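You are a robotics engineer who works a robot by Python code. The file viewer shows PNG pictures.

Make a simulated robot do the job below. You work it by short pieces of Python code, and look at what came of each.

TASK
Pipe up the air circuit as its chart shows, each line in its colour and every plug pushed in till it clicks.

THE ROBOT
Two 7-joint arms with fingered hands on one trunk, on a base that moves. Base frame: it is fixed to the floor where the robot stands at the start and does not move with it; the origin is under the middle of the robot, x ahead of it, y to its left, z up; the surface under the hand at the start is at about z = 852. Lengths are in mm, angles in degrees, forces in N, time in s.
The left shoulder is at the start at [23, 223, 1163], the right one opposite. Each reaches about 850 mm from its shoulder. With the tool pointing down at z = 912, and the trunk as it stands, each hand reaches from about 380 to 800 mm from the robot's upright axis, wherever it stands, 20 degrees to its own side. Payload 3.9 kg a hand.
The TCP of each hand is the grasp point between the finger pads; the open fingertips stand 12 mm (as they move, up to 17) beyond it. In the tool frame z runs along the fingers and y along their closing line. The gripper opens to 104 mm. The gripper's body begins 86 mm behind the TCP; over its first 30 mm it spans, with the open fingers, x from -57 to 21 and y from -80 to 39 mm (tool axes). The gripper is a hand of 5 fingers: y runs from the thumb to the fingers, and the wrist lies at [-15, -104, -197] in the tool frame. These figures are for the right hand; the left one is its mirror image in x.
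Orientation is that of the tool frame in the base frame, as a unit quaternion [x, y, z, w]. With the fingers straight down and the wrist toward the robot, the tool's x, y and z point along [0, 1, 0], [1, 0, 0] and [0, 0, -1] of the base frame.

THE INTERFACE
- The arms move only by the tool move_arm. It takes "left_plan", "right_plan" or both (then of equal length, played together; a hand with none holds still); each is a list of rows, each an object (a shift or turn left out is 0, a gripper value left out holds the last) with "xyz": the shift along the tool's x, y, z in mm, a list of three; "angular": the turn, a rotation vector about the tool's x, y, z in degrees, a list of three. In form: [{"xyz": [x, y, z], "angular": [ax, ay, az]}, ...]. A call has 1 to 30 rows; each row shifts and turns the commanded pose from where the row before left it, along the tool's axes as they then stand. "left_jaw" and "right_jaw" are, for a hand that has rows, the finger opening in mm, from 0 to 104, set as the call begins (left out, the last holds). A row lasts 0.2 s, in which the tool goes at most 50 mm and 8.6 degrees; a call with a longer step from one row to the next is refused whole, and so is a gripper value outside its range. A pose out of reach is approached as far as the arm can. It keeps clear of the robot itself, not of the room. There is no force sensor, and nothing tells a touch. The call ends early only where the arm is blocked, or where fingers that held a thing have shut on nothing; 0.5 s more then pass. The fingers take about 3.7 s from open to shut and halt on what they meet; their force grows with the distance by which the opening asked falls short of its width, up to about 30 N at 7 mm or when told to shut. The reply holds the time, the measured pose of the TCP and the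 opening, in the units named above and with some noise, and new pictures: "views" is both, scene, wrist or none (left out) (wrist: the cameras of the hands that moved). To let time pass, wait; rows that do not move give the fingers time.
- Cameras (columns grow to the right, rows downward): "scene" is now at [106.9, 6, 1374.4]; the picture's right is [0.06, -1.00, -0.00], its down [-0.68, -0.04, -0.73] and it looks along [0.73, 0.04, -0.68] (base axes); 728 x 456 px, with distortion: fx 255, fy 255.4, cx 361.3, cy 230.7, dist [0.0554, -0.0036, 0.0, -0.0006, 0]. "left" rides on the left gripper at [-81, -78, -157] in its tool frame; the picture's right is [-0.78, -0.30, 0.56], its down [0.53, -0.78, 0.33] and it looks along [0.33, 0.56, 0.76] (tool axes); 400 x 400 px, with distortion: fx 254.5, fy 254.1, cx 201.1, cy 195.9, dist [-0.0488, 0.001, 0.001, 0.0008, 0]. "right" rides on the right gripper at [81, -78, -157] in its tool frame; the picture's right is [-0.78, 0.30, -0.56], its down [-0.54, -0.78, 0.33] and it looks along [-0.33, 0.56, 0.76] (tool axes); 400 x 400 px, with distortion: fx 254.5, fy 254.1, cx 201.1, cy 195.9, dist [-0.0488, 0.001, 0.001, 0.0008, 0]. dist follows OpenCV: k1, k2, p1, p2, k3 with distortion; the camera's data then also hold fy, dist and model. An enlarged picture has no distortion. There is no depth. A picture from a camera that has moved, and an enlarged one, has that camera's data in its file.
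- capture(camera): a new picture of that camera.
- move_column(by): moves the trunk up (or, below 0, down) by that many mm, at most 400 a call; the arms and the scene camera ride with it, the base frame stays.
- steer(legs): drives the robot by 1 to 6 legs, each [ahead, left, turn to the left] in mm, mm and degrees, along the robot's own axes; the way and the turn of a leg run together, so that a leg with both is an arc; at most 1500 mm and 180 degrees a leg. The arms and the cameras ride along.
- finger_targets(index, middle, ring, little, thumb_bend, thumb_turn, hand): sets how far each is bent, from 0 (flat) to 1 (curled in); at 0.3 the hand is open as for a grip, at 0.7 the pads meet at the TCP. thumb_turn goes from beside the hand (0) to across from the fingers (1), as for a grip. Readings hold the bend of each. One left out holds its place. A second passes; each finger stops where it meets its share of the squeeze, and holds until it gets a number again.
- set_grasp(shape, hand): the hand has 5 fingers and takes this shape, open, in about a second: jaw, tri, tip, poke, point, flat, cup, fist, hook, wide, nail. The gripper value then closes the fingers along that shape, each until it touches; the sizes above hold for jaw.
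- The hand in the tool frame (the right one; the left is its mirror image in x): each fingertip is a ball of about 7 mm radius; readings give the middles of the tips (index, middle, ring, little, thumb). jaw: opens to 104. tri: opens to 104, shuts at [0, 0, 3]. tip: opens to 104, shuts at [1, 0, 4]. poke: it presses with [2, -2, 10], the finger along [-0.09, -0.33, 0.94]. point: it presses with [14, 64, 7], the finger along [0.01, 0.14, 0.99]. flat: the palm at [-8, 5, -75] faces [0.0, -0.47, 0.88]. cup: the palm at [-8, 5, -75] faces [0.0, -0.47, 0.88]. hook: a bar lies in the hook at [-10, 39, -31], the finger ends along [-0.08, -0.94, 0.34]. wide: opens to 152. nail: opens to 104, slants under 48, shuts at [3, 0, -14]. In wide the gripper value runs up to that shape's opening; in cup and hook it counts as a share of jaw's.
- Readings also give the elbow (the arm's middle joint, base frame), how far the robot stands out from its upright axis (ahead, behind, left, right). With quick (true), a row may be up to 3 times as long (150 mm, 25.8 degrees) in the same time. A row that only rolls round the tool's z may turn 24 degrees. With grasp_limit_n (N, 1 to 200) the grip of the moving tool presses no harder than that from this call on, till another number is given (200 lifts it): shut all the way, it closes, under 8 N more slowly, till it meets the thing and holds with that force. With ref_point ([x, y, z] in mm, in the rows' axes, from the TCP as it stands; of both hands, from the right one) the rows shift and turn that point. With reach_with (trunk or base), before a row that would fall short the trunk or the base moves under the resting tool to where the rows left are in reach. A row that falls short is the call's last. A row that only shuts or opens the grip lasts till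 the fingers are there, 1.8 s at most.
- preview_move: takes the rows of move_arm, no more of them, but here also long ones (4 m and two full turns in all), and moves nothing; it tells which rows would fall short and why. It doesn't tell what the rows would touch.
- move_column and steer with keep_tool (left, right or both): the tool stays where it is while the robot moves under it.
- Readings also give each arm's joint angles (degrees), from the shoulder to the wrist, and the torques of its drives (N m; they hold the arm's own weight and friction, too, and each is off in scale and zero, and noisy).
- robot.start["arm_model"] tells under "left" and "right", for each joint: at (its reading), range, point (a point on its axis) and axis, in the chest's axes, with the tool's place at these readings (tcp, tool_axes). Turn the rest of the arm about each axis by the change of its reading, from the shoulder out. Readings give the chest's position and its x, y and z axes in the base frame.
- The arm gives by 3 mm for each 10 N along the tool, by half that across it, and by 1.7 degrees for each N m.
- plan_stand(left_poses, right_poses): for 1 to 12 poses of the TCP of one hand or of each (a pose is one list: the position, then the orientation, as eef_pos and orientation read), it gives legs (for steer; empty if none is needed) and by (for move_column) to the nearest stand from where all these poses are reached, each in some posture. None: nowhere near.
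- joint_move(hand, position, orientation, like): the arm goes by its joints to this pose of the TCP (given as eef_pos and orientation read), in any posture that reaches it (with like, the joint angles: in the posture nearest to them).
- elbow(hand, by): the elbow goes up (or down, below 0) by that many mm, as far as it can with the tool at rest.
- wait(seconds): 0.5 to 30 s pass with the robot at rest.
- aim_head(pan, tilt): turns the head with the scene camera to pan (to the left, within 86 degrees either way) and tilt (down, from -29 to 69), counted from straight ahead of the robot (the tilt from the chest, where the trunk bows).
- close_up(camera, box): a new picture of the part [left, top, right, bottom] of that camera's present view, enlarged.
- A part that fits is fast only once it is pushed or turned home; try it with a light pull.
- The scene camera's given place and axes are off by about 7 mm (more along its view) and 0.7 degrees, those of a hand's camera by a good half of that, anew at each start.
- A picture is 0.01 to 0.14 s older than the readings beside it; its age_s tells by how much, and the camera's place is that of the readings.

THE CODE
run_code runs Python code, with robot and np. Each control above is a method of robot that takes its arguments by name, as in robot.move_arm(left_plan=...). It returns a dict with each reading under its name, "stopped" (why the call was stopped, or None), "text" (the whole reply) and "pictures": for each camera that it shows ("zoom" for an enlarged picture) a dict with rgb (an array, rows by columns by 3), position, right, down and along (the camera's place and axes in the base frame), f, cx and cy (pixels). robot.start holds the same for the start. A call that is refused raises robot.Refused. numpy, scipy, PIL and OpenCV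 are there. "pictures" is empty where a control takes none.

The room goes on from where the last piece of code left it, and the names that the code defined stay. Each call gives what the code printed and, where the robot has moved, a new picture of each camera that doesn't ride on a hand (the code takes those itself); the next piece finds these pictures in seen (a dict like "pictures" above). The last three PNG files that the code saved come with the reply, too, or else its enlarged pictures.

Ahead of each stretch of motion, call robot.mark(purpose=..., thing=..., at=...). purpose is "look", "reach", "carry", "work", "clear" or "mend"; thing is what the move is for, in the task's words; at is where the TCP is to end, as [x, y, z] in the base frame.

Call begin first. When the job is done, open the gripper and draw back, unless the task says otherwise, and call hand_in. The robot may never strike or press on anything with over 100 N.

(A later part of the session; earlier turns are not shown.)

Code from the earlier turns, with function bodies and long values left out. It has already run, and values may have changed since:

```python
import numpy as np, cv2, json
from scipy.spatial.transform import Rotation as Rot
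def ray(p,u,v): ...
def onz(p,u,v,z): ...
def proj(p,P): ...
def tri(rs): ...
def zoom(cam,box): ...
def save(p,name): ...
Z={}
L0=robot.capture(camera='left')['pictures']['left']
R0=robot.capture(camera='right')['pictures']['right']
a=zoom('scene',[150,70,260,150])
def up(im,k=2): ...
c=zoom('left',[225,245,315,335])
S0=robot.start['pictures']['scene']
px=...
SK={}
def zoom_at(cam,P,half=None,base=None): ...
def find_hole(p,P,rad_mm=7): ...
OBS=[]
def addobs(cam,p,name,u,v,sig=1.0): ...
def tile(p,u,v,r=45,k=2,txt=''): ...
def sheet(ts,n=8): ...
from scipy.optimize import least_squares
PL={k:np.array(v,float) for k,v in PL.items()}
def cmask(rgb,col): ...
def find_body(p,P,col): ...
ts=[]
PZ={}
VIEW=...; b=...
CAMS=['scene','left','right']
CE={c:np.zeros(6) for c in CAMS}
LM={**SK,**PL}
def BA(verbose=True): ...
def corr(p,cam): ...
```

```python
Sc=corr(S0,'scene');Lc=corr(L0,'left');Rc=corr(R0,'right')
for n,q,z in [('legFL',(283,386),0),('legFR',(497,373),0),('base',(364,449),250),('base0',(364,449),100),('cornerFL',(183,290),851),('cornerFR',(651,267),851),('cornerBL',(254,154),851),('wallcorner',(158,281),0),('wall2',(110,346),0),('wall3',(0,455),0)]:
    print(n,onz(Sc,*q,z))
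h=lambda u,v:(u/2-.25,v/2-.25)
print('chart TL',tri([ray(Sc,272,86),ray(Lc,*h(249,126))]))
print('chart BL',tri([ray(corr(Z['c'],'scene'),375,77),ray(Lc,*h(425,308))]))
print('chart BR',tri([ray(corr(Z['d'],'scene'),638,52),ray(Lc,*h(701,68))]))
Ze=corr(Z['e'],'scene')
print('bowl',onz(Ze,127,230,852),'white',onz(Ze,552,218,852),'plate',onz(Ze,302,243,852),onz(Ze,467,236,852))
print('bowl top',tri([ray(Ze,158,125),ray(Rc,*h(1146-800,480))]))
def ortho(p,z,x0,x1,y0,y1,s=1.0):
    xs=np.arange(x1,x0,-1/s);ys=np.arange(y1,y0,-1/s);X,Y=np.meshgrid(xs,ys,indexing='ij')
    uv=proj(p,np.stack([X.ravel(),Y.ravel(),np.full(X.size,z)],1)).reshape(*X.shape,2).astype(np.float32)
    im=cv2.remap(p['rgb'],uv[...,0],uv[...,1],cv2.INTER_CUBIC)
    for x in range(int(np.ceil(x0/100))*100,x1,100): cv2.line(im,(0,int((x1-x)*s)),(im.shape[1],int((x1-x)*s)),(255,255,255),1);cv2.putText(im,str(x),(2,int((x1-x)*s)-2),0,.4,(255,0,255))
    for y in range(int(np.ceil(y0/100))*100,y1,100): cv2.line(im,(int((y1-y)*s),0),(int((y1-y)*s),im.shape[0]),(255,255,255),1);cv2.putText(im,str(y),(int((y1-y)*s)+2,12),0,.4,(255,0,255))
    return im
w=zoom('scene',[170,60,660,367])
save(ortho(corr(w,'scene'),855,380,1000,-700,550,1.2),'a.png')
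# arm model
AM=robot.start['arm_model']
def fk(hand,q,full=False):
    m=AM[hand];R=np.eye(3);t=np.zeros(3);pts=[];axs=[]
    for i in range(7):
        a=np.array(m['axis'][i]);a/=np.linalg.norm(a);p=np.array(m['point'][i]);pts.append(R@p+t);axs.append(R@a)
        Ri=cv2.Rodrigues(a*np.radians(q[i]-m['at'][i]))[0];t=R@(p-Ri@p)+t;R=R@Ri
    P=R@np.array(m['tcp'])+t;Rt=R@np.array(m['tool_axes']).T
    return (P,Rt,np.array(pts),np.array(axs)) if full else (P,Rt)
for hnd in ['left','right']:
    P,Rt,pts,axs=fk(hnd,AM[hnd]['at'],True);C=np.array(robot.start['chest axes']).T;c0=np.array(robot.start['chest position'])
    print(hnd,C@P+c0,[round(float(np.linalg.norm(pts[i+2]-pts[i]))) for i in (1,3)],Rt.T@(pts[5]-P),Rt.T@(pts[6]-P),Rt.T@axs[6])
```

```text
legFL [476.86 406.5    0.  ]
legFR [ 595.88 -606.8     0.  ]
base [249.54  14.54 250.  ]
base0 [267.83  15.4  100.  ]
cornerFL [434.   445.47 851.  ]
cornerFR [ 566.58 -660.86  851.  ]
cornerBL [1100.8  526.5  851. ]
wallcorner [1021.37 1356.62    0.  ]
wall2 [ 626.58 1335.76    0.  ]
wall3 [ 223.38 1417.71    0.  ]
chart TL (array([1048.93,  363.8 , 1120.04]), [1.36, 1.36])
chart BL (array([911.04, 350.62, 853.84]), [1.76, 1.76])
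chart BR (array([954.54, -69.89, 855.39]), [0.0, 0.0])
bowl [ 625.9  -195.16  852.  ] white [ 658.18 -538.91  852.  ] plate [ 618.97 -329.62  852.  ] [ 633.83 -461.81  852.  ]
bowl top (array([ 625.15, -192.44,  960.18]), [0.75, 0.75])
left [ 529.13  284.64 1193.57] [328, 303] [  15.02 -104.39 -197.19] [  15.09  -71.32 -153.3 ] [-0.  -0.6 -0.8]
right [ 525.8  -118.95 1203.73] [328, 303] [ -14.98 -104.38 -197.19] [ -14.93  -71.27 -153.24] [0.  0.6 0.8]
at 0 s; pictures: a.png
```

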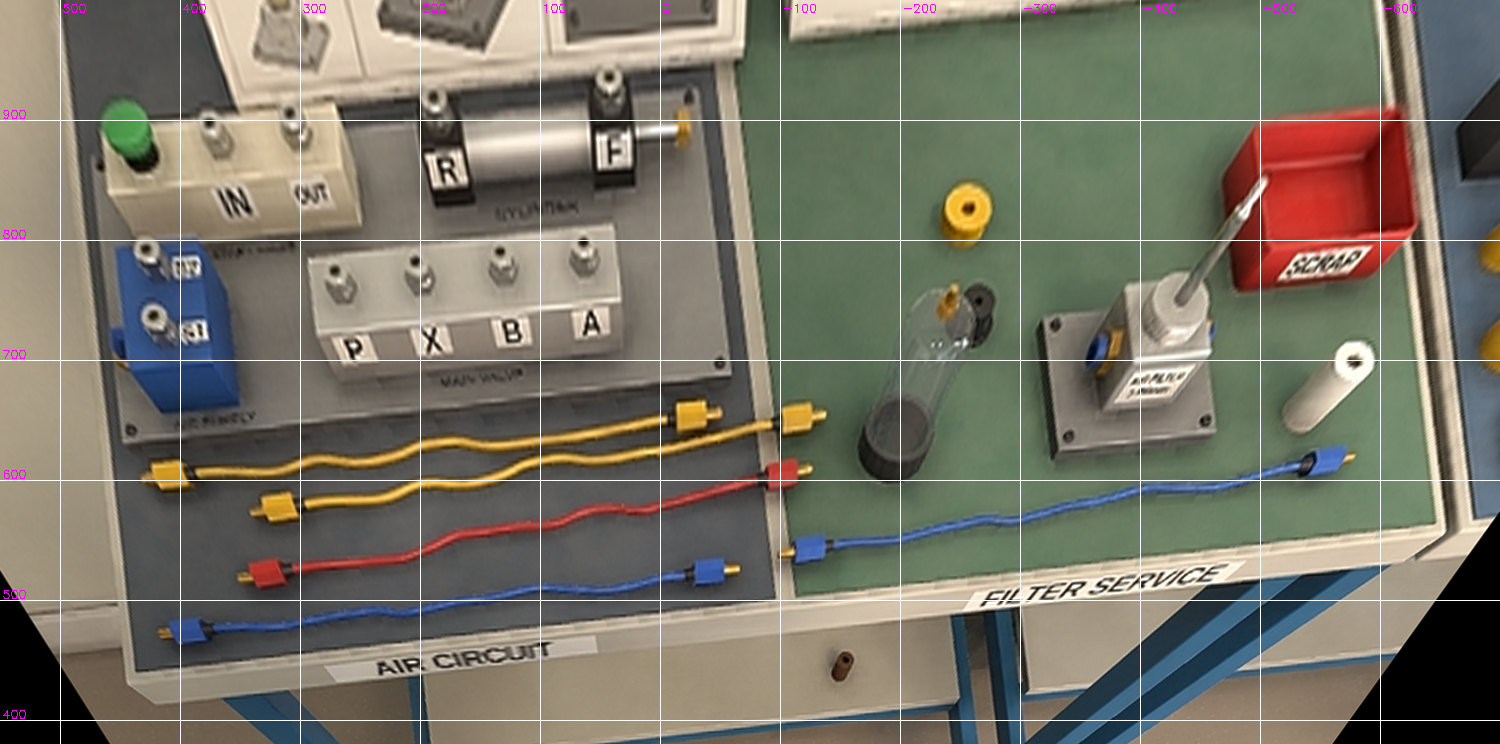

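```python
TA=6.45
Rz=lambda a:Rot.from_euler('z',a,degrees=True).as_matrix()
Rx=lambda a:Rot.from_euler('x',a,degrees=True).as_matrix()
Ry=lambda a:Rot.from_euler('y',a,degrees=True).as_matrix()
RD=np.array([[0,1,0],[1,0,0],[0,0,-1.]]).T
SG={'right':1,'left':-1}
def Rpick(hand,phi,yaw=TA): return Rz(yaw)@Rx(-SG[hand]*phi)@RD
def Rins(hand,phi,lean): return Rz(TA-SG[hand]*lean)@Rx(SG[hand]*(90-phi))@RD
def atool(hand,phi): return np.array([-SG[hand]*np.cos(np.radians(phi)),0,np.sin(np.radians(phi))])
print(Rpick('right',45)@atool('right',45),Rins('right',45,30)@atool('right',45),Rpick('left',45)@atool('left',45),Rins('left',45,90)@atool('left',45),Rins('left',45,90)[:,2])
def ik(hand,P,R,q0,it=60):
    q=np.array(q0,float);rg=np.array(AM[hand]['range']);mid=rg.mean(1);hw=(rg[:,1]-rg[:,0])/2
    for k in range(it):
        p,Rt,pts,axs=fk(hand,q,True)
        e=np.concatenate([(P-p)/200,cv2.Rodrigues(R@Rt.T)[0].ravel()])
        J=np.vstack([np.cross(axs,p-pts).T/200,axs.T])
        Jp=J.T@np.linalg.inv(J@J.T+0.003*np.eye(6))
        mg=np.minimum(q-rg[:,0],rg[:,1]-q);g=-np.sign(q-mid)*np.exp(-mg/15)*0.3*(k<it-10)
        dq=Jp@e+(np.eye(7)-Jp@J)@g;dq*=min(1,0.4/max(np.abs(dq).max(),1e-9))
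        q=np.clip(q+np.degrees(dq),rg[:,0],rg[:,1])
    return q,np.linalg.norm(e),np.minimum(q-rg[:,0],rg[:,1]-q).min(),pts
C0=np.array(robot.start['chest axes']).T;c00=np.array(robot.start['chest position'])
def chest(u,v,hd=TA,dz=0): return Rz(hd)@C0,Rz(TA)@[u,v,0]+Rz(hd)@c00+[0,0,dz]
def test(hand,P,R,st,q0=None):
    C,c=chest(*st);q,e,m,pts=ik(hand,C.T@(P-c),C.T@R,q0 if q0 is not None else AM[hand]['at'])
    return (round(m) if e<0.005 else -round(e*200)),q,(C@pts.T).T+c
import time;t=time.time()
for phi in (30,45):
  for st in [(120,100,TA,0),(160,100,TA,0),(160,100,TA,100),(120,100,TA,-80)]:
    s=''
    for n in ['b1L','b1R','rL','rR','y2L','y2R','y1L','y1R']:
        h='left' if n[-1]=='L' else 'right';s+=f" {n}:{test(h,LM[n],Rpick(h,phi),st)[0]}"
    s+='\n     '
    for n,h,ls in [('S2','left',[20]),('IN','right',[20,80]),('P','right',[30,80]),('OUT','right',[10]),('OUT','left',[30]),('X','left',[85]),('X','right',[85]),('R','left',[30]),('R','right',[10]),('F','right',[10]),('B','left',[90]),('A','left',[60])]:
        s+=f" {n}{h[0]}:"+'/'.join(str(test(h,LM[n]+[0,0,13],Rins(h,phi,l),st)[0]) for l in ls)
    print(phi,st,s)
print(time.time()-t)
```

```text
[ 0.11 -0.99  0.  ] [-0.  0. -1.] [-0.11  0.99  0.  ] [ 0.  0. -1.] [ 0.7   0.08 -0.71]
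30 (120, 100, 6.45, 0)  b1L:13 b1R:16 rL:19 rR:19 y2L:21 y2R:20 y1L:23 y1R:27
      S2l:61 INr:16/-241 Pr:-37/9 OUTr:25 OUTl:42 Xl:11 Xr:15 Rl:31 Rr:28 Fr:6 Bl:0 Al:12
30 (160, 100, 6.45, 0)  b1L:6 b1R:9 rL:17 rR:17 y2L:19 y2R:18 y1L:20 y1R:26
      S2l:50 INr:3/-259 Pr:-41/9 OUTr:34 OUTl:45 Xl:10 Xr:14 Rl:35 Rr:48 Fr:20 Bl:1 Al:12
30 (160, 100, 6.45, 100)  b1L:11 b1R:14 rL:8 rR:7 y2L:14 y2R:9 y1L:25 y1R:17
      S2l:63 INr:-12/-151 Pr:-55/6 OUTr:26 OUTl:40 Xl:11 Xr:13 Rl:29 Rr:15 Fr:-20 Bl:-9 Al:10
30 (120, 100, 6.45, -80)  b1L:8 b1R:11 rL:21 rR:22 y2L:23 y2R:29 y1L:24 y1R:29
      S2l:55 INr:20/-247 Pr:2/10 OUTr:29 OUTl:44 Xl:9 Xr:17 Rl:34 Rr:43 Fr:21 Bl:1 Al:12
45 (120, 100, 6.45, 0)  b1L:10 b1R:13 rL:14 rR:19 y2L:16 y2R:20 y1L:15 y1R:23
      S2l:58 INr:9/-175 Pr:13/9 OUTr:22 OUTl:41 Xl:10 Xr:16 Rl:29 Rr:39 Fr:23 Bl:1 Al:11
45 (160, 100, 6.45, 0)  b1L:9 b1R:11 rL:13 rR:15 y2L:14 y2R:19 y1L:13 y1R:19
      S2l:48 INr:19/-251 Pr:11/10 OUTr:31 OUTl:46 Xl:7 Xr:17 Rl:34 Rr:45 Fr:37 Bl:0 Al:12
45 (160, 100, 6.45, 100)  b1L:16 b1R:10 rL:-2 rR:13 y2L:7 y2R:12 y1L:14 y1R:19
      S2l:57 INr:12/-243 Pr:0/8 OUTr:25 OUTl:42 Xl:11 Xr:15 Rl:30 Rr:41 Fr:20 Bl:0 Al:10
45 (120, 100, 6.45, -80)  b1L:13 b1R:16 rL:17 rR:18 y2L:18 y2R:22 y1L:18 y1R:21
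      S2l:55 INr:13/-159 Pr:22/10 OUTr:25 OUTl:43 Xl:3 Xr:17 Rl:31 Rr:41 Fr:31 Bl:1 Al:13
1.4179987907409668
at 0 s; pictures: none, as the robot has not moved
```

```python
from scipy.spatial.transform import Slerp, RotationSpline
from scipy.interpolate import CubicSpline, PchipInterpolator
ST=robot.start
def meas(h,r=None):
    r=r or ST;return np.array(r[h+'_eef_pos'],float),Rot.from_quat(r[h+'_orientation']).as_matrix()
CMD={h:meas(h) for h in SG}
def rows_from(start,poses):
    P,R=start;rows=[]
    for P2,R2 in poses:
        rows.append(dict(xyz=[float(x) for x in R.T@(P2-P)],angular=[float(x) for x in Rot.from_matrix(R.T@R2).as_rotvec(degrees=True)]));P,R=P2,R2
    return rows
def rel(st,P,R):
    x,y,hd=ST['robot x, y, heading'];b=Rz(TA)@[st[0],st[1],0];M=Rz(hd-st[2])
    return M@(np.array(P)-b)+[x,y,-st[3]],M@R
def prev(**kw):
    a={h+'_plan':rows_from(CMD[h],v) for h,v in kw.items()}
    return robot.preview_move(**a)
UV=lambda P:Rz(-TA)@np.array(P,float)
XY=lambda u,v,z:Rz(TA)@np.array([u,v,z],float)
print({k:UV(v)[:2].round() for k,v in LM.items()})
st=(130,-390,TA,0)
r=prev(left=[rel(st,LM['b2L']+[0,0,60],Rpick('left',45)),rel(st,LM['b2L'],Rpick('left',45))]);print(r)
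for u in (100,140):
  for v in (-280,-330,-390):
    st=(u,v,TA,0)
    for h,n in [('left','b2L'),('right','b2R')]:
        m,q,pts=test(h,LM[n],Rpick(h,45),st);print(u,v,n,m,q.round(),UV(pts[3]).round(),'|',prev(**{h:[rel(st,LM[n]+[0,0,60],Rpick(h,45)),rel(st,LM[n],Rpick(h,45))]})['text'][:300])
```

```text
{'S1': array([710., 301.]), 'S2': array([760., 301.]), 'IN': array([849., 244.]), 'OUT': array([849., 183.]), 'P': array([727., 163.]), 'X': array([727., 101.]), 'B': array([727.,  38.]), 'A': array([727., -24.]), 'R': array([848.,  75.]), 'F': array([849., -57.]), 'y1L': array([638., 334.]), 'y2L': array([602., 247.]), 'rL': array([549., 263.]), 'b1L': array([509., 333.]), 'y1R': array([639., -98.]), 'y2R': array([ 627., -185.]), 'rR': array([ 583., -167.]), 'b1R': array([510., -98.]), 'b2L': array([ 520., -183.]), 'b2R': array([ 543., -614.])}
{'stopped': None, 'text': 'every row is in reach\nleft fingertips at the last pose, as now bent (base frame): [[444.0, 202.0, 857.0], [445.0, 214.0, 869.0], [446.0, 224.0, 884.0], [443.0, 221.0, 908.0], [327.0, 205.0, 862.0]]', 'every row is in reach': '', 'left fingertips at the last pose, as now bent (base frame)': [[444.0, 202.0, 857.0], [445.0, 214.0, 869.0], [446.0, 224.0, 884.0], [443.0, 221.0, 908.0], [327.0, 205.0, 862.0]], 'pictures': {}}
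100 -280 b2L 14 [ 101.   -0. -127.  105.   61. -101.   94.] [ 448.  -75. 1198.] | every row is in reach
left fingertips at the last pose, as now bent (base frame): [[474.0, 92.0, 858.0], [475.0, 104.0, 869.0], [476.0, 113.0, 884.0], [473.0, 111.0, 908.0], [357.0, 95.0, 862.0]]
100 -280 b2R 12 [  97.   47. -126.  120. -152.   94. -108.] [ 358. -732. 1168.] | every row is in reach
right fingertips at the last pose, as now bent (base frame): [[498.0, -335.0, 856.0], [499.0, -348.0, 868.0], [499.0, -357.0, 882.0], [497.0, -354.0, 906.0], [381.0, -339.0, 861.0]]
100 -330 b2L 14 [ 101.    8. -129.  111.   55. -101.   94.] [ 447.  -76. 1199.] | every row is in reach
left fingertips at the last pose, as now bent (base frame): [[474.0, 142.0, 858.0], [475.0, 154.0, 869.0], [476.0, 163.0, 884.0], [473.0, 161.0, 908.0], [357.0, 145.0, 862.0]]
100 -330 b2R 18 [  98.   36. -128.  118. -145.   97. -101.] [ 396. -735. 1178.] | every row is in reach
right fingertips at the last pose, as now bent (base frame): [[498.0, -285.0, 856.0], [499.0, -298.0, 867.0], [499.0, -307.0, 882.0], [497.0, -304.0, 906.0], [381.0, -289.0, 861.0]]
100 -390 b2L 12 [  99.   21. -128.  118.   46. -103.   90.] [ 433.  -65. 1186.] | every row is in reach
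left fingertips at the last pose, as now bent (base frame): [[474.0, 202.0, 857.0], [475.0, 214.0, 869.0], [476.0, 223.0, 884.0], [473.0, 221.0, 908.0], [357.0, 205.0, 862.0]]
100 -390 b2R 17 [ 100.   23. -129.  115. -136.   98.  -94.] [ 428. -729. 1191.] | every row is in reach
right fingertips at the last pose, as now bent (base frame): [[498.0, -225.0, 856.0], [499.0, -238.0, 867.0], [499.0, -247.0, 882.0], [497.0, -244.0, 906.0], [381.0, -229.0, 861.0]]
140 -280 b2L 13 [ 103.   -4. -129.  111.   65. -102.  103.] [ 485.  -94. 1210.] | every row is in reach
left fingertips at the last pose, as now bent (base frame): [[434.0, 92.0, 858.0], [435.0, 104.0, 869.0], [436.0, 114.0, 884.0], [433.0, 111.0, 908.0], [317.0, 95.0, 862.0]]
140 -280 b2R 10 [  97.   49. -129.  127. -154.   98. -104.] [ 389. -740. 1167.] | every row is in reach
right fingertips at the last pose, as now bent (base frame): [[458.0, -335.0, 856.0], [459.0, -348.0, 868.0], [459.0, -357.0, 882.0], [457.0, -354.0, 906.0], [341.0, -339.0, 861.0]]
140 -330 b2L 13 [ 103.    5. -132.  118.   60. -102.  103.] [ 487.  -96. 1211.] | every row is in reach
left fingertips at the last pose, as now bent (base frame): [[434.0, 142.0, 857.0], [435.0, 154.0, 869.0], [436.0, 164.0, 884.0], [433.0, 161.0, 908.0], [317.0, 145.0, 862.0]]
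140 -330 b2R 14 [  99.   36. -131.  126. -145.  101.  -95.] [ 435. -736. 1182.] | every row is in reach
right fingertips at the last pose, as now bent (base frame): [[458.0, -285.0, 856.0], [459.0, -298.0, 868.0], [459.0, -307.0, 882.0], [457.0, -304.0, 906.0], [341.0, -289.0, 861.0]]
140 -390 b2L 11 [ 102.   17. -133.  125.   50. -104.   99.] [ 478.  -83. 1201.] | every row is in reach
left fingertips at the last pose, as now bent (base frame): [[434.0, 202.0, 857.0], [435.0, 214.0, 869.0], [436.0, 224.0, 884.0], [433.0, 221.0, 908.0], [317.0, 205.0, 862.0]]
140 -390 b2R 14 [ 102.   22. -133.  122. -134.  101.  -86.] [ 471. -721. 1199.] | every row is in reach
right fingertips at the last pose, as now bent (base frame): [[458.0, -225.0, 856.0], [459.0, -238.0, 867.0], [459.0, -247.0, 882.0], [457.0, -244.0, 906.0], [341.0, -229.0, 861.0]]
at 0 s; pictures: scene
```

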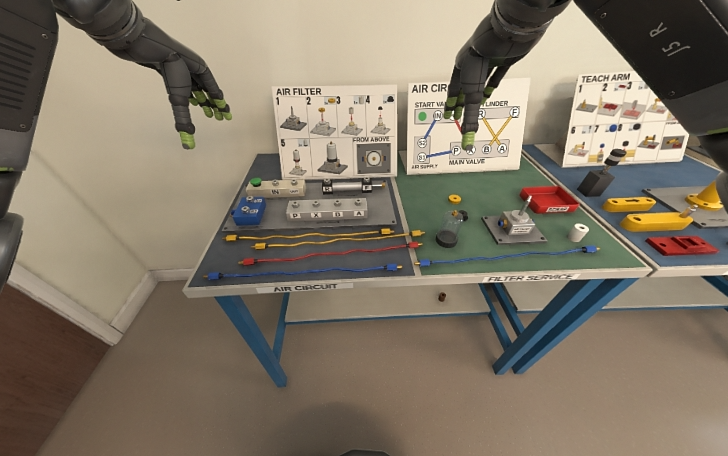

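```python
for u in (60,110,150):
  for v in (0,-60,-120,-180):
    st=(u,v,TA,0)
    for h,n in [('left','b2L')]:
        m,q,pts=test(h,LM[n],Rpick(h,47,9.5),st);print(u,v,n,m,q.round(),UV(pts[3]).round(),'|',prev(**{h:[rel(st,LM[n]+[0,0,60],Rpick(h,47,9.5)),rel(st,LM[n],Rpick(h,47,9.5))]})['text'].split('\n')[0][:200])
for st in [(140,120,TA,0),(140,180,TA,0)]:
    print(st)
    for h,n in [('right','b2L'),('right','b1R'),('left','b1L')]:
        m,q,pts=test(h,LM[n],Rpick(h,47),st);print(n,m,q.round(),UV(pts[3]).round(),'|',prev(**{h:[rel(st,LM[n]+[0,0,60],Rpick(h,47)),rel(st,LM[n],Rpick(h,47))]})['text'].split('\n')[0][:200])
    for n,h,l in [('S2','left',20),('S1','left',30),('IN','right',10),('P','right',10),('OUT','right',10),('X','left',70),('R','right',10),('F','right',10),('B','left',80),('A','left',40)]:
        m,q,pts=test(h,LM[n]+[0,0,13],Rins(h,47,l),st);print(n,m,q.round(),UV(pts[3]).round(),'|',prev(**{h:[rel(st,LM[n]+[0,0,60],Rins(h,47,l)),rel(st,LM[n]+[0,0,5],Rins(h,47,l))]})['text'].split('\n')[0][:200])
```

```text
60 0 b2L -169 [  72.  -23. -100.   20.   29. -105.   55.] [ 358.   77. 1062.] | left hand would fall short: row 1, 2 (row 1: joint 2, 6 at its end (1 is at the shoulder); short by 92.0 mm and 8.0 degrees; no clear posture reaches the last pose from here; it does with the base 0.0
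60 -60 b2L -115 [  73.  -23.  -99.   41.   30. -111.   59.] [ 358.   17. 1062.] | left hand would fall short: row 1, 2 (row 1: joint 2, 6 at its end (1 is at the shoulder); short by 40.0 mm and 4.0 degrees; no clear posture reaches the last pose from here; it does with the base 0.0
60 -120 b2L -2 [  84.  -23. -113.   60.   51. -109.   71.] [ 372.  -42. 1113.] | every row is in reach
60 -180 b2L 8 [  92.  -15. -120.   75.   60. -105.   80.] [ 395.  -57. 1151.] | every row is in reach
110 0 b2L -208 [  70.  -23. -100.   39.   31. -115.   63.] [ 403.   77. 1050.] | left hand would fall short: row 1, 2 (row 1: joint 2, 6 at its end (1 is at the shoulder); short by 93.0 mm and 8.0 degrees; no clear posture reaches the last pose from here; it does with the base 0.0
110 -60 b2L -95 [  78.  -23. -108.   54.   45. -115.   71.] [ 416.   17. 1084.] | left hand would fall short: row 1, 2 (row 1: joint 2, 6 at its end (1 is at the shoulder); short by 44.0 mm and 4.0 degrees; no clear posture reaches the last pose from here; it does with the base -71
110 -120 b2L -11 [  89.  -23. -117.   70.   61. -111.   82.] [ 426.  -41. 1135.] | every row is in reach
110 -180 b2L 6 [  96.  -17. -123.   85.   68. -106.   90.] [ 441.  -68. 1171.] | every row is in reach
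150 0 b2L -189 [  74.  -23. -108.   47.   44. -115.   72.] [ 450.   77. 1066.] | left hand would fall short: row 1, 2 (row 1: joint 2, 6 at its end (1 is at the shoulder); short by 98.0 mm and 8.0 degrees; no clear posture reaches the last pose from here; it does with the base -14
150 -60 b2L -93 [  82.  -23. -113.   62.   56. -115.   80.] [ 460.   18. 1101.] | left hand would fall short: row 1, 2 (row 1: joint 2, 6 at its end (1 is at the shoulder); short by 51.0 mm and 4.0 degrees; no clear posture reaches the last pose from here; it does with the base -71
150 -120 b2L -21 [  90.  -23. -118.   77.   66. -114.   90.] [ 466.  -41. 1142.] | left hand would fall short: row 1, 2 (row 1: joint 2, 6 at its end (1 is at the shoulder); short by 6.0 mm and 1.0 degrees; no clear posture reaches the last pose from here; it does with the base -100
150 -180 b2L 4 [  98.  -19. -124.   91.   73. -107.   98.] [ 476.  -81. 1182.] | every row is in reach
(140, 120, 6.45, 0)
b2L 11 [  99.   39. -134.  130. -148.  104.  -94.] [ 426. -298. 1179.] | every row is in reach
b1R 11 [ 103.   16. -136.  126. -129.  104.  -78.] [ 479. -178. 1209.] | every row is in reach
b1L 10 [ 102.   16. -135.  126.   51. -105.  102.] [ 479.  418. 1203.] | every row is in reach
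S2 52 [ 46.  40. -39.  92.  46. -52.  69.] [353. 543. 987.] | every row is in reach
S1 35 [ 39.  44. -39. 109.  29. -60.  92.] [321. 562. 978.] | every row is in reach
IN 19 [  81.   -4.  -87.   36. -114.   29. -106.] [ 481.  -61. 1097.] | every row is in reach
P 20 [  73.   25.  -81.   91. -144.   46.  -76.] [ 450. -226. 1062.] | every row is in reach
OUT 30 [  79.    7.  -84.   48. -117.   31. -106.] [ 482. -124. 1090.] | every row is in reach
X 12 [  50.   -5.  -54.   83.  -19. -103.  128.] [409. 298. 952.] | every row is in reach
R 45 [  75.   22.  -76.   58. -111.   33. -118.] [ 461. -206. 1074.] | every row is in reach
F 28 [  71.   33.  -66.   57.  -95.   37. -144.] [ 430. -267. 1065.] | every row is in reach
B 5 [  61.  -18.  -63.   60.  -11. -107.  145.] [ 427.  226. 1009.] | every row is in reach
A 20 [ 65.  -3. -74.  77.   7. -81. 129.] [ 454.  304. 1018.] | every row is in reach
(140, 180, 6.45, 0)
b2L 4 [  96.   55. -131.  131. -160.  100. -106.] [ 361. -304. 1161.] | every row is in reach
b1R 9 [ 101.   31. -136.  131. -142.  106.  -87.] [ 448. -203. 1189.] | every row is in reach
b1L 12 [ 104.    3. -133.  119.   61. -103.  105.] [ 487.  406. 1213.] | every row is in reach
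S2 51 [ 49.  34. -45.  93.  38. -54.  78.] [375. 576. 983.] | every row is in reach
S1 35 [ 44.  37. -46. 109.  22. -65.  98.] [350. 590. 970.] | every row is in reach
IN 30 [  79.    7.  -84.   48. -117.   31. -106.] [ 482.  -63. 1090.] | every row is in reach
P 24 [  66.   33.  -73.   94. -140.   46.  -87.] [ 420. -207. 1043.] | every row is in reach
OUT 39 [  77.   16.  -80.   55. -115.   32. -112.] [ 472. -113. 1080.] | every row is in reach
X 12 [  58.  -11.  -64.   71.  -10. -103.  138.] [430. 321. 992.] | every row is in reach
R 43 [  73.   28.  -72.   59. -104.   34. -129.] [ 446. -179. 1069.] | every row is in reach
F 15 [  68.   35.  -58.   51.  -89.   42. -157.] [ 420. -219. 1059.] | every row is in reach
B -66 [  71.  -23.  -76.   40.    6. -101.  155.] [ 437.  257. 1060.] | left hand would fall short: row 1, 2 (row 1: joint 2 at its end (1 is at the shoulder); short by 11.0 mm and 2.0 degrees; no clear posture reaches the last pose from here; it does with the base 100.0 
A 9 [ 70. -14. -79.  63.  11. -77. 133.] [ 453.  306. 1046.] | every row is in reach
at 0 s; pictures: scene
```

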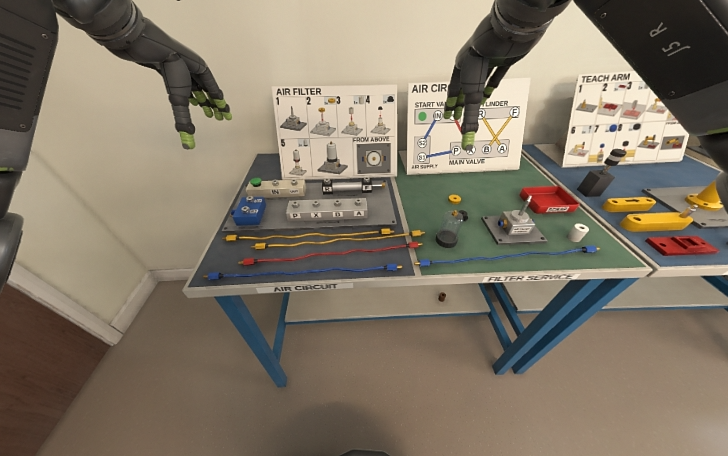

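```python
def upd(r,resync=False):
    global ST
    ST={**ST,**{k:v for k,v in r.items() if k not in('pictures',)}}
    if r.get('stopped'): print('STOPPED',r['stopped']);resync=True
    if resync:
        for h in SG: CMD[h]=meas(h)
    return r
def leg_to(u,v,hd=TA):
    x,y,h0=ST['robot x, y, heading'];d=Rz(-h0)@(XY(u,v,0)-[x,y,0]);t=np.radians(hd-h0)
    if abs(t)>1e-4: d=Rz(-np.degrees(t)/2)@d*(t/2)/np.sin(t/2)
    return [float(d[0]),float(d[1]),float(hd-h0)]
def mark(p,t,at): robot.mark(purpose=p,thing=t,at=[float(round(x,1)) for x in at])
mark('reach','left plug of the far blue line',LM['b2L'])
lg=leg_to(85,-200);print(lg)
r=upd(robot.steer(legs=[lg]),True)
r=upd(robot.set_grasp(shape='tip',hand='left'),True);print(r['text'])
```

```text
[98.0670037503564, -193.30757515129642, 6.45]
time: 3.2
left_eef_pos: [605.7, 154.4, 1191.6]
left_orientation: [0.666, 0.746, -0.002, 0.0]
left_gripper_width: 98.6
left_shape: tip
left_bend: [0.31, 0.92, 0.94, 0.93, 0.3, 0.97]
left_fingertips: [[-0.8, 57.5, 2.4], [8.7, -3.0, -44.9], [25.2, -6.9, -52.3], [36.8, -9.2, -56.8], [0.0, -58.8, 1.3]]
left_joint angles: [89.2, 42.2, -39.0, 91.6, 60.0, -109.3, 31.0]
left_joint torques: [19.37, 1.83, 7.04, 1.19, -0.56, 0.59, 0.03]
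left_elbow: [335.8, 271.2, 1166.0]
right_eef_pos: [648.7, -247.6, 1201.3]
right_orientation: [0.665, 0.746, -0.002, 0.001]
right_gripper_width: 103.9
right_shape: jaw
right_bend: [0.3, 0.3, 0.3, 0.3, 0.3, 0.97]
right_fingertips: [[6.4, 57.9, 3.6], [-10.8, 58.8, 4.1], [-28.4, 58.7, 0.4], [-43.7, 57.4, -18.7], [-0.5, -58.8, 1.9]]
right_joint angles: [102.9, 27.2, -59.7, 90.3, -114.5, 106.0, -126.8]
right_joint torques: [15.5, 0.2, 5.3, -0.81, -0.55, -0.54, 0.04]
right_elbow: [463.6, -508.1, 1225.2]
trunk travel left (down, up): [-279.0, 112.0]
robot x, y, heading: [110.1, -188.8, 6.5]
stands out: [605.0, 378.0, 515.0, 435.0]
chest position: [94.9, -190.1, 1164.3]
chest axes: [[0.9924, 0.1131, -0.0485], [-0.1133, 0.9936, -0.0007], [0.0481, 0.0062, 0.9988]]
head pan, tilt: [3.2, 40.4]
at 3 s; pictures: scene
```

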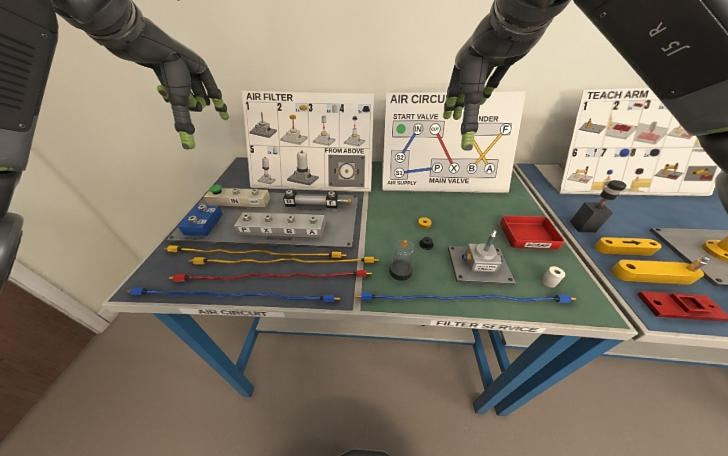

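```python
GONE=set()
def survey(cams,names=None,show=True,tol=6):
    global VIEW
    ts=[]
    for cam in cams:
        VIEW=max(o['view'] for o in OBS)+1
        base=corr(robot.capture(camera=cam)['pictures'][cam],cam)
        for n in (names or LM):
            if n in GONE: continue
            P=LM[n]
            if (P-base['position'])@base['along']<0.45*np.linalg.norm(P-base['position']): continue
            dist=np.linalg.norm(P-base['position'])
            p=zoom_at(cam,P,base=base,half=None if cam=='scene' else max(34,254*36/dist))
            if p is None: continue
            pc=corr(p,cam);s=p['f']/((P-p['position'])@p['along'])
            if n in SK:
                b=find_hole(pc,P,5);b=np.array(b[1:3]) if b and b[0]>50 else None
            else: b=find_body(pc,P,n[0])
            if b is None or np.linalg.norm(b-proj(pc,P)[0])>tol*s: continue
            if n not in SK:
                H,W=p['rgb'].shape[:2]
                if min(b[0],b[1],W-b[0],H-b[1])<20*s: continue
            addobs(cam,p,n,b[0],b[1],max(1,300/dist) if n in SK else max(2,1000/dist));ts.append(tile(p,b[0],b[1],r=70,k=1,txt=f'{cam[0]} {n} {np.linalg.norm(b-proj(pc,P)[0])/s:.1f}'))
    if show and ts: save(sheet(ts,10),'survey.png')
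survey(CAMS)
r=BA()
for o,e in zip(OBS,r):
    if np.abs(e).max()>1: print('out',o['cam'],o['view'],o['name'],e)
```

```text
cost 53.376056461787314 n 77 rms mm 0.24445493649079109 max 0.7695069334573852
scene [-1.12  0.86 13.83 -0.24 -0.38  0.05] [1.99 2.04 2.82 0.17 0.11 0.1 ]
left [-0.73 -1.45  4.53  0.41  0.15  0.26] [1.64 1.66 2.2  0.15 0.15 0.12]
right [ 0.36  3.5  -2.4  -0.04 -0.17 -0.31] [1.71 1.92 2.16 0.15 0.14 0.14]
A [724.26  56.08 910.21] [2.09 1.65 2.06]
B [717.38 117.96 910.16] [2.08 1.61 2.05]
F [847.48  36.54 909.73] [2.13 1.71 2.2 ]
IN [814.36 333.41 909.69] [2.24 1.72 2.26]
OUT [821.01 273.66 909.69] [2.2  1.67 2.26]
P [703.71 240.69 910.  ] [2.12 1.61 2.06]
R [832.82 167.08 909.83] [2.14 1.65 2.21]
S1 [670.82 374.86 909.93] [2.2  1.71 2.14]
S2 [720.46 380.38 909.96] [2.23 1.73 2.15]
X [710.51 179.8  910.1 ] [2.1  1.61 2.06]
b1L [469.77 384.65 864.15] [2.37 1.81 2.02]
b1R [517.27 -40.53 864.18] [2.28 1.77 2.02]
b2L [ 535.9  -123.03  864.18] [2.3  1.88 2.02]
b2R [ 606.34 -544.22  864.24] [2.67 2.99 2.02]
rL [516.57 319.78 864.2 ] [2.32 1.72 2.02]
rR [ 596.34 -100.47  864.21] [2.28 1.84 2.02]
y1L [596.61 399.06 864.24] [2.35 1.83 2.02]
y1R [644.22 -26.78 864.24] [2.27 1.75 2.02]
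y2L [570.17 309.46 864.24] [2.29 1.71 2.02]
y2R [ 641.8  -112.49  864.27] [2.26 1.84 2.02]
at 3 s; pictures: survey.png
```

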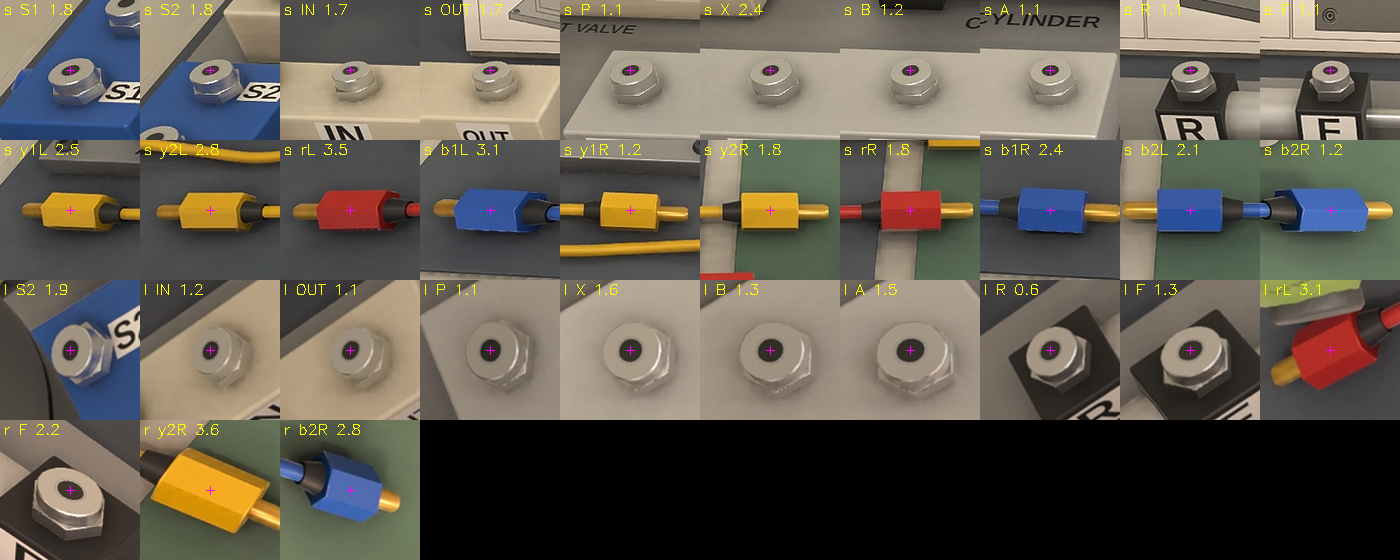

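```python
def spline(start,wps,vmax=42,wmax=7.5,n=None):
    Ps=np.array([start[0]]+[w[0] for w in wps]);Rs=Rot.from_matrix([start[1]]+[w[1] for w in wps])
    d=np.maximum(np.linalg.norm(np.diff(Ps,axis=0),axis=1)/vmax,np.degrees((Rs[:-1].inv()*Rs[1:]).magnitude())/wmax)+1e-3
    s=np.concatenate([[0],np.cumsum(d)]);fp=PchipInterpolator(s,Ps);fr=Slerp(s,Rs)
    N=n or max(1,int(np.ceil(s[-1]))+(2 if s[-1]>0.4 else 0))
    while True:
        w=np.array([min(1,0.35*(i+1),0.3*(N-i)) for i in range(N)]);t=np.clip(np.cumsum(w)/w.sum()*s[-1],0,s[-1])
        poses=[(fp(x),fr(x).as_matrix()) for x in t];rows=rows_from(start,poses)
        if n or all(np.linalg.norm(r['xyz'])<min(49,vmax*1.17) and np.linalg.norm(r['angular'])<8.4 for r in rows): return poses
        N+=1
def play(poses,jaw=None,check=True,**kw):
    N=len(next(iter(poses.values())))
    for i in range(0,N,30):
        a={h+'_plan':rows_from(CMD[h],v[i:i+30]) for h,v in poses.items()}
        if check:
            t=robot.preview_move(**a)['text']
            if 'every row is in reach' not in t: raise RuntimeError(t)
        if i==0:
            for h,j in (jaw or {}).items(): a[h+'_jaw']=j
        r=robot.move_arm(**a,**kw)
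        for h,v in poses.items(): CMD[h]=v[i:i+30][-1]
        upd(r)
        if r.get('stopped'): print(r['text']);break
    for h in poses:
        P,R=meas(h);print(f"t={ST['time']} {h} at {P} err {P-CMD[h][0]} rot {Rot.from_matrix(R@CMD[h][1].T).as_rotvec(degrees=True)} w={ST[h+'_gripper_width']} tips {ST[h+'_fingertips'][0]} {ST[h+'_fingertips'][4]}")
    return r
def go(jaw=None,vmax=42,wmax=7.5,extra=None,**w):
    ps={h:spline(CMD[h],v,vmax,wmax) for h,v in w.items()};N=max(len(p) for p in ps.values())
    ps={h:(p if len(p)==N else spline(CMD[h],w[h],vmax,wmax,N)) for h,p in ps.items()}
    return play(ps,jaw,**(extra or {}))
PHI=47;PIN=np.array([0,0,3.5]);UP=np.array([0,0,1.])
def pickpose(h,P,yaw,dz=0):
    R=Rpick(h,PHI,yaw);return (np.array(P)+dz*UP-R@PIN,R)
# plug model
from scipy.spatial import ConvexHull
DIM=dict(af=17.5,lb=25.,rs=3.3,ls=14.)
def model_pts(D=None):
    D=D or DIM;rc=D['af']/np.sqrt(3);an=np.radians(np.arange(6)*60+30)
    body=np.array([[rc*np.cos(a),rc*np.sin(a),z] for z in(-D['lb']/2,D['lb']/2) for a in an])
    an=np.radians(np.arange(16)*22.5);e=D['lb']/2+D['ls']
    stem=np.array([[r*np.cos(a),r*np.sin(a),z] for r,z in[(D['rs'],D['lb']/2),(D['rs'],e-1.5),(D['rs']-1.0,e)] for a in an])
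    return body,stem
def sdist(poly,pts):
    eq=ConvexHull(poly).equations;return (pts@eq[:,:2].T+eq[:,2]).max(1)
def hsv(rgb,k=2):
    h=cv2.cvtColor(cv2.GaussianBlur(cv2.resize(rgb,None,fx=k,fy=k,interpolation=cv2.INTER_CUBIC),(0,0),1.0),cv2.COLOR_RGB2HSV);return [h[...,i].astype(int) for i in range(3)]
def contours(p,col,C,R,rad=9):
    H,S,V=hsv(p['rgb']);s=p['f']/((C-p['position'])@p['along'])
    br=(H>=13)&(H<=27)&((S>115)|((V>235)&(S>70)))&(V>70)
    mb={'y':br,'r':((H<=6)|(H>=172))&(S>125)&(V>45),'b':(H>=103)&(H<=122)&(S>105)&(V>45)}[col]
    green=(H>=29)&(H<=45)&(S>95)&(V>35)
    green=cv2.dilate(cv2.morphologyEx(green.astype(np.uint8),cv2.MORPH_OPEN,np.ones((7,7),np.uint8)),np.ones((11,11),np.uint8))>0
    body,stem=model_pts();pb,ps=proj(p,body@R.T+C),proj(p,stem@R.T+C)
    out=[]
    for kind,m in ([('u',br)] if col=='y' else [('b',mb),('s',br)]):
        m=cv2.morphologyEx(m.astype(np.uint8),cv2.MORPH_CLOSE,np.ones((5,5),np.uint8));m=cv2.morphologyEx(m,cv2.MORPH_OPEN,np.ones((5,5),np.uint8))
        cs,_=cv2.findContours(m,cv2.RETR_EXTERNAL,cv2.CHAIN_APPROX_NONE)
        if not cs: continue
        c=np.concatenate([x[:,0] for x in cs]);bad=green.copy()
        if kind=='s': bad|=cv2.dilate(mb.astype(np.uint8),np.ones((13,13),np.uint8))>0
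        bad[:2]=bad[-2:]=True;bad[:,:2]=bad[:,-2:]=True
        c=c[~bad[c[:,1],c[:,0]]][::max(1,int(s))];c=(c+.5)/2-.5
        if len(c)==0: continue
        d={'b':sdist(pb,c),'s':sdist(ps,c),'u':np.minimum(sdist(pb,c),sdist(ps,c))}[kind]
        c=c[d<rad*s]
        if len(c): out.append((kind,c))
    return s,out
def fit_res(views,C,R,D=None):
    body,stem=model_pts(D);res=[]
    for p,(s,cs) in views:
        pb,ps=proj(p,body@R.T+C),proj(p,stem@R.T+C)
        for kind,c in cs:
            res.append((sdist(pb,c) if kind=='b' else sdist(ps,c) if kind=='s' else np.minimum(sdist(pb,c),sdist(ps,c)))/s)
    return np.concatenate(res)
def fit_plug(pics,col,C,R,sp=(20,20,20),sr=(30,30,30),dims=False,rad=9,scales=(3,1,0.35)):
    views=[(p,contours(p,col,C,R,rad)) for p in pics];keys=list(DIM)
    def un(x): return C+x[:3],R@Rot.from_rotvec(x[3:6],degrees=True).as_matrix(),({k:DIM[k]+x[6+i] for i,k in enumerate(keys)} if dims else DIM)
    x=np.zeros(10 if dims else 6)
    for sc in scales:
        def f(x):
            r=fit_res(views,*un(x))/sc
            return np.concatenate([r/np.sqrt(1+r*r),x[:3]/sp,x[3:6]/sr,x[6:]/(0.1 if sc>2 else 2)])
        s=least_squares(f,x,x_scale=[1,1,1,4,4,8]+[1]*(len(x)-6),max_nfev=40);x=s.x
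    C2,R2,D=un(x);r=fit_res(views,C2,R2,D)
    return dict(C=C2,R=R2,D=D,cost=s.cost,inl=float((np.abs(r)<.5).mean()),n=len(r))
def overlay(p,F,size=500,mm=32,marks=()):
    C,R=F['C'],F['R'];u,v=proj(p,C+R[:,2]*8)[0];s=p['f']/((C-p['position'])@p['along']);k=size/(2*mm*s)
    A=np.array([[k,0,size/2-k*u],[0,k,size/2-k*v]]);im=cv2.warpAffine(p['rgb'],A,(size,size),flags=cv2.INTER_CUBIC)
    T=lambda P:(proj(p,P)*k+A[:,2])
    for pts in model_pts(F.get('D')):
        q=T(pts@R.T+C);cv2.polylines(im,[(q[ConvexHull(q).vertices]*16).astype(np.int32)],True,(0,255,255),1,cv2.LINE_AA,4)
    for m in marks: cv2.drawMarker(im,tuple(int(x) for x in T(m)[0].round()),(255,0,255),0,10,1)
    return im
def Rlying(side,yaw=TA):
    z=Rz(yaw)@[0,1. if side=='L' else -1.,0];y=Rz(yaw)@[1.,0,0];return np.stack([np.cross(y,z),y,z],1)
def yaw_of(F,side):
    a=F['R'][:,2]*(1 if side=='L' else -1);return np.degrees(np.arctan2(-a[0],a[1]))
def look(cam,P,mm=45):
    base=corr(robot.capture(camera=cam)['pictures'][cam],cam);d=(P-base['position'])@base['along']
    if d<30: return None
    p=zoom_at(cam,P,base=base,half=None if cam=='scene' else max(34,254*mm/d));return p and corr(p,cam)
p=look('scene',LM['b2L']);F=fit_plug([p],'b',LM['b2L'],Rlying('L',9),sp=(5,5,.05),sr=(10,.1,.1),dims=True);print(F['C'],yaw_of(F,'L'),F['D'],F['inl'])
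YAW=yaw_of(F,'L')
tgt=pickpose('left',LM['b2L'],YAW,40)
mark('reach','left plug of the far blue line',pickpose('left',LM['b2L'],YAW)[0])
go(left=[(tgt[0]+[0,25,90],tgt[1]),tgt],jaw={'left':44})
q=robot.capture(camera='left')['pictures']['left']
save(np.hstack([up(q),cv2.resize(overlay(p,F),(800,800))]),'a.png')
```

```text
[ 535.54 -122.62  864.18] 9.282012819190653 {'af': np.float64(14.9252576326705), 'lb': np.float64(23.65878178457349), 'rs': np.float64(3.1594189224194116), 'ls': np.float64(13.37920038606044)} 0.9240924092409241
t=6.9 left at [ 537.5 -125.3  906.8] err [1.19 0.25 0.24] rot [ 0.11 -0.22 -0.  ] w=44.2 tips [0.7, 29.0, 4.2] [0.7, -30.3, 2.8]
at 7 s; pictures: scene, a.png
```

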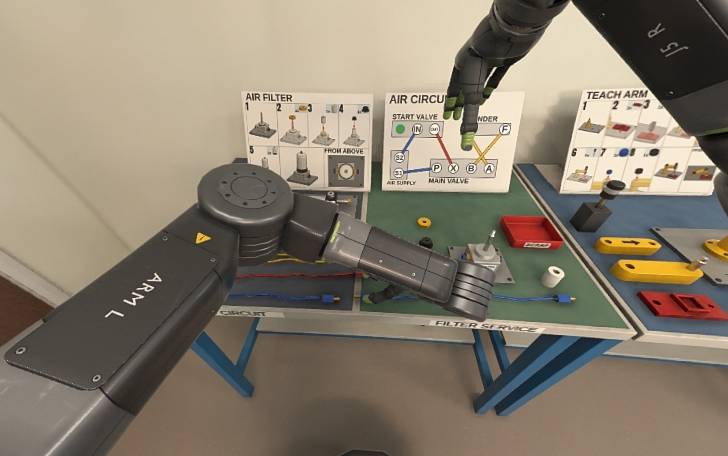

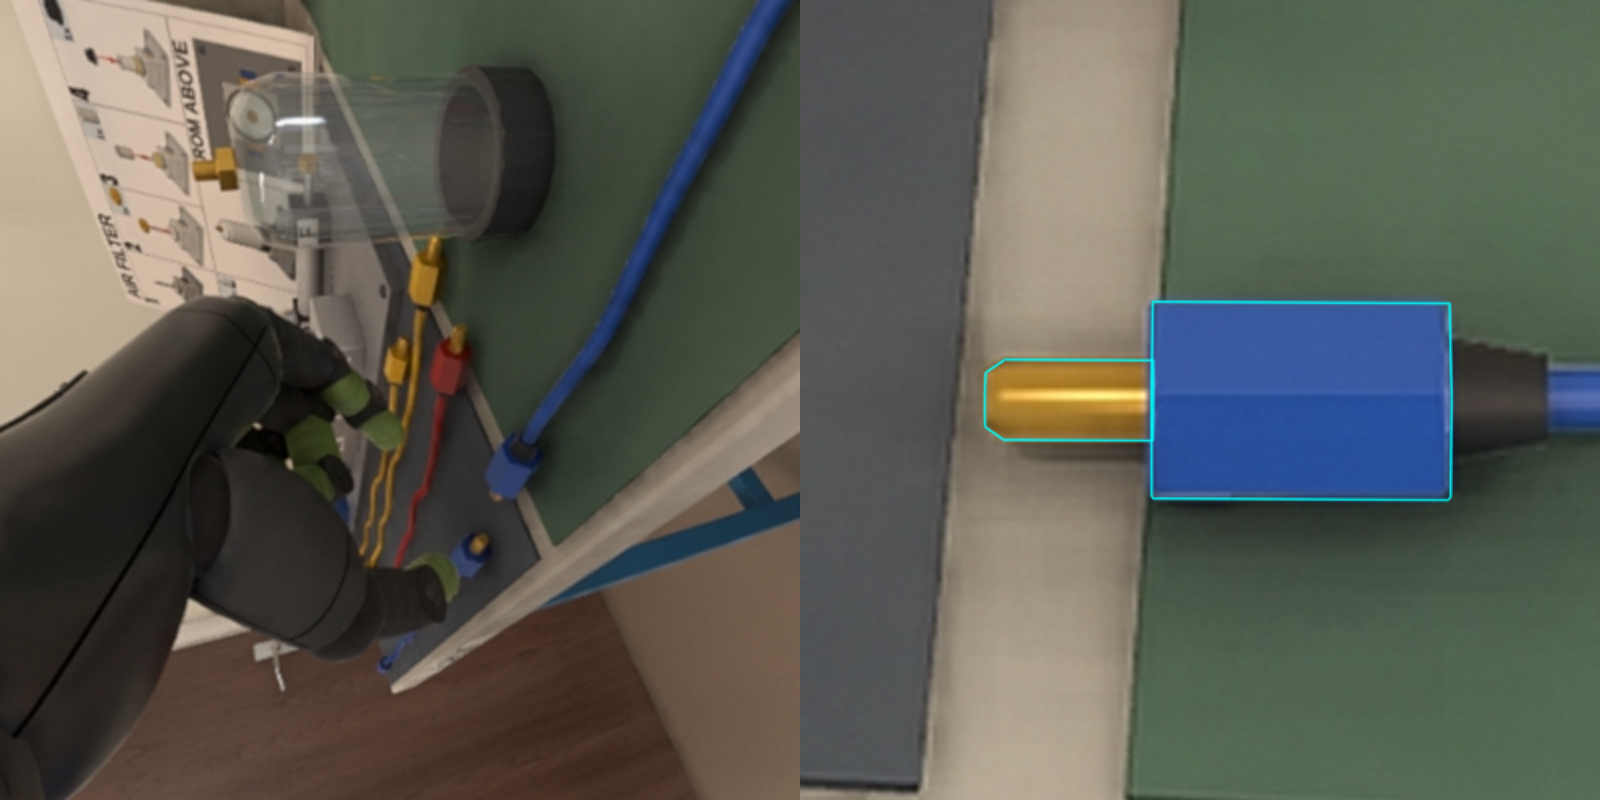

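```python
DIM.update(af=15.,lb=24.,rs=3.2,ls=13.6)
def look2(cam,P,mm=45):
    base=corr(robot.capture(camera=cam)['pictures'][cam],cam);d=(P-base['position'])@base['along']
    if d<30 or d<0.45*np.linalg.norm(P-base['position']): return None
    return zoom_at(cam,P,base=base,half=None if cam=='scene' else max(34,254*mm/d))
def side(n): return n[-1]
YW={n:TA for n in PL};YW.update(b2L=9.3,b2R=9.5,rL=10.7,rR=10.7,y2L=9.6,y2R=9.6)
def survey_plugs(cam,names,add=True):
    global VIEW
    VIEW=max(o['view'] for o in OBS)+1;ts=[]
    for n in names:
        p=look2(cam,LM[n])
        if p is None: continue
        pc=corr(p,cam)
        try: F=fit_plug([pc],n[0],LM[n],Rlying(side(n),YW[n]),sp=(2,2,2),sr=(.5,.1,.1))
        except Exception as e: print(n,'fail');continue
        u,v=proj(pc,F['C'])[0];d=np.linalg.norm(LM[n]-pc['position'])
        print(n,F['C']-LM[n],round(F['inl'],2),F['n'],round(yaw_of(F,side(n)),1))
        if add and F['inl']>0.5: addobs(cam,p,n,u,v,max(1,500/d))
        ts.append(overlay(pc,F,400,marks=[LM[n]]))
    return ts
ts=survey_plugs('left',['b2L','rR','y2R','y1R','b1R'])
save(sheet(ts,3),'a.png')
r=BA()
def tips(h):
    P,R=meas(h);return np.array(ST[h+'_fingertips'])@R.T+P
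def show_tips(cam,h,mm=50,size=700,marks=()):
    T=tips(h)[[0,4]];p=look(cam,T.mean(0),mm);u,v=proj(p,T.mean(0))[0];s=p['f']/((T.mean(0)-p['position'])@p['along']);k=size/(2*mm*s)
    A=np.array([[k,0,size/2-k*u],[0,k,size/2-k*v]]);im=cv2.warpAffine(p['rgb'],A,(size,size),flags=cv2.INTER_CUBIC)
    im=(255*(im/255.)**0.75).astype(np.uint8)
    sp=np.random.RandomState(0).randn(1500,3);sp/=np.linalg.norm(sp,axis=1)[:,None]
    for t,rr in zip(T,(7,8)):
        q=proj(p,t+sp*rr)*k+A[:,2];cv2.polylines(im,[(q[ConvexHull(q).vertices]*16).astype(np.int32)],True,(255,0,255),1,cv2.LINE_AA,4)
    for m in marks: cv2.drawMarker(im,tuple(int(x) for x in (proj(p,m)[0]*k+A[:,2]).round()),(255,0,255),0,10,1)
    return im
save(np.hstack([show_tips('left','left'),show_tips('scene','left')]),'b.png')
```

```text
b2L [ 4.8   4.   -5.42] 0.57 218 9.2
rR [ 5.63  1.81 -4.42] 0.59 290 10.9
y2R [ 5.15  0.54 -3.82] 0.42 266 9.3
y1R [ 4.42 -0.29 -3.32] 0.34 392 5.9
b1R [ 3.25  1.76 -4.02] 0.41 197 7.0
cost 57.916620687359696 n 79 rms mm 0.2510756413498906 max 0.74170831972909
scene [ 0.39  2.28 16.7  -0.15 -0.47 -0.09] [1.76 1.88 2.63 0.16 0.1  0.09]
left [ 0.44 -0.7   7.13  0.47  0.08  0.06] [1.36 1.53 2.02 0.15 0.13 0.09]
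right [ 0.01  3.09  0.81  0.12 -0.16 -0.45] [1.64 1.85 1.82 0.13 0.14 0.14]
A [726.67  56.35 907.35] [1.91 1.44 1.26]
B [719.57 118.3  907.29] [1.94 1.37 1.25]
F [850.12  37.12 907.15] [1.93 1.51 1.45]
IN [816.08 334.33 906.86] [2.18 1.35 1.5 ]
OUT [822.96 274.54 906.87] [2.11 1.33 1.5 ]
P [705.48 241.15 907.09] [2.04 1.27 1.26]
R [835.01 167.81 907.19] [2.01 1.39 1.46]
S1 [672.16 375.37 906.89] [2.16 1.26 1.33]
S2 [721.89 381.07 906.93] [2.19 1.3  1.34]
X [712.49 180.21 907.21] [1.98 1.32 1.25]
b1L [470.95 384.57 860.72] [2.31 1.28 1.07]
b1R [519.92 -41.08 860.76] [1.98 1.58 1.07]
b2L [ 538.99 -123.67  860.77] [1.89 1.71 1.02]
b2R [ 610.88 -545.71  860.84] [2.   2.78 1.07]
rL [518.05 319.77 860.77] [2.23 1.27 1.06]
rR [ 599.55 -100.97  860.68] [1.91 1.66 1.04]
y1L [597.96 399.46 860.83] [2.31 1.35 1.07]
y1R [647.15 -26.87 860.83] [1.97 1.57 1.07]
y2L [571.74 309.66 860.83] [2.21 1.29 1.07]
y2R [ 644.93 -112.76  860.89] [1.91 1.68 1.07]
at 7 s; pictures: a.png, b.png
```

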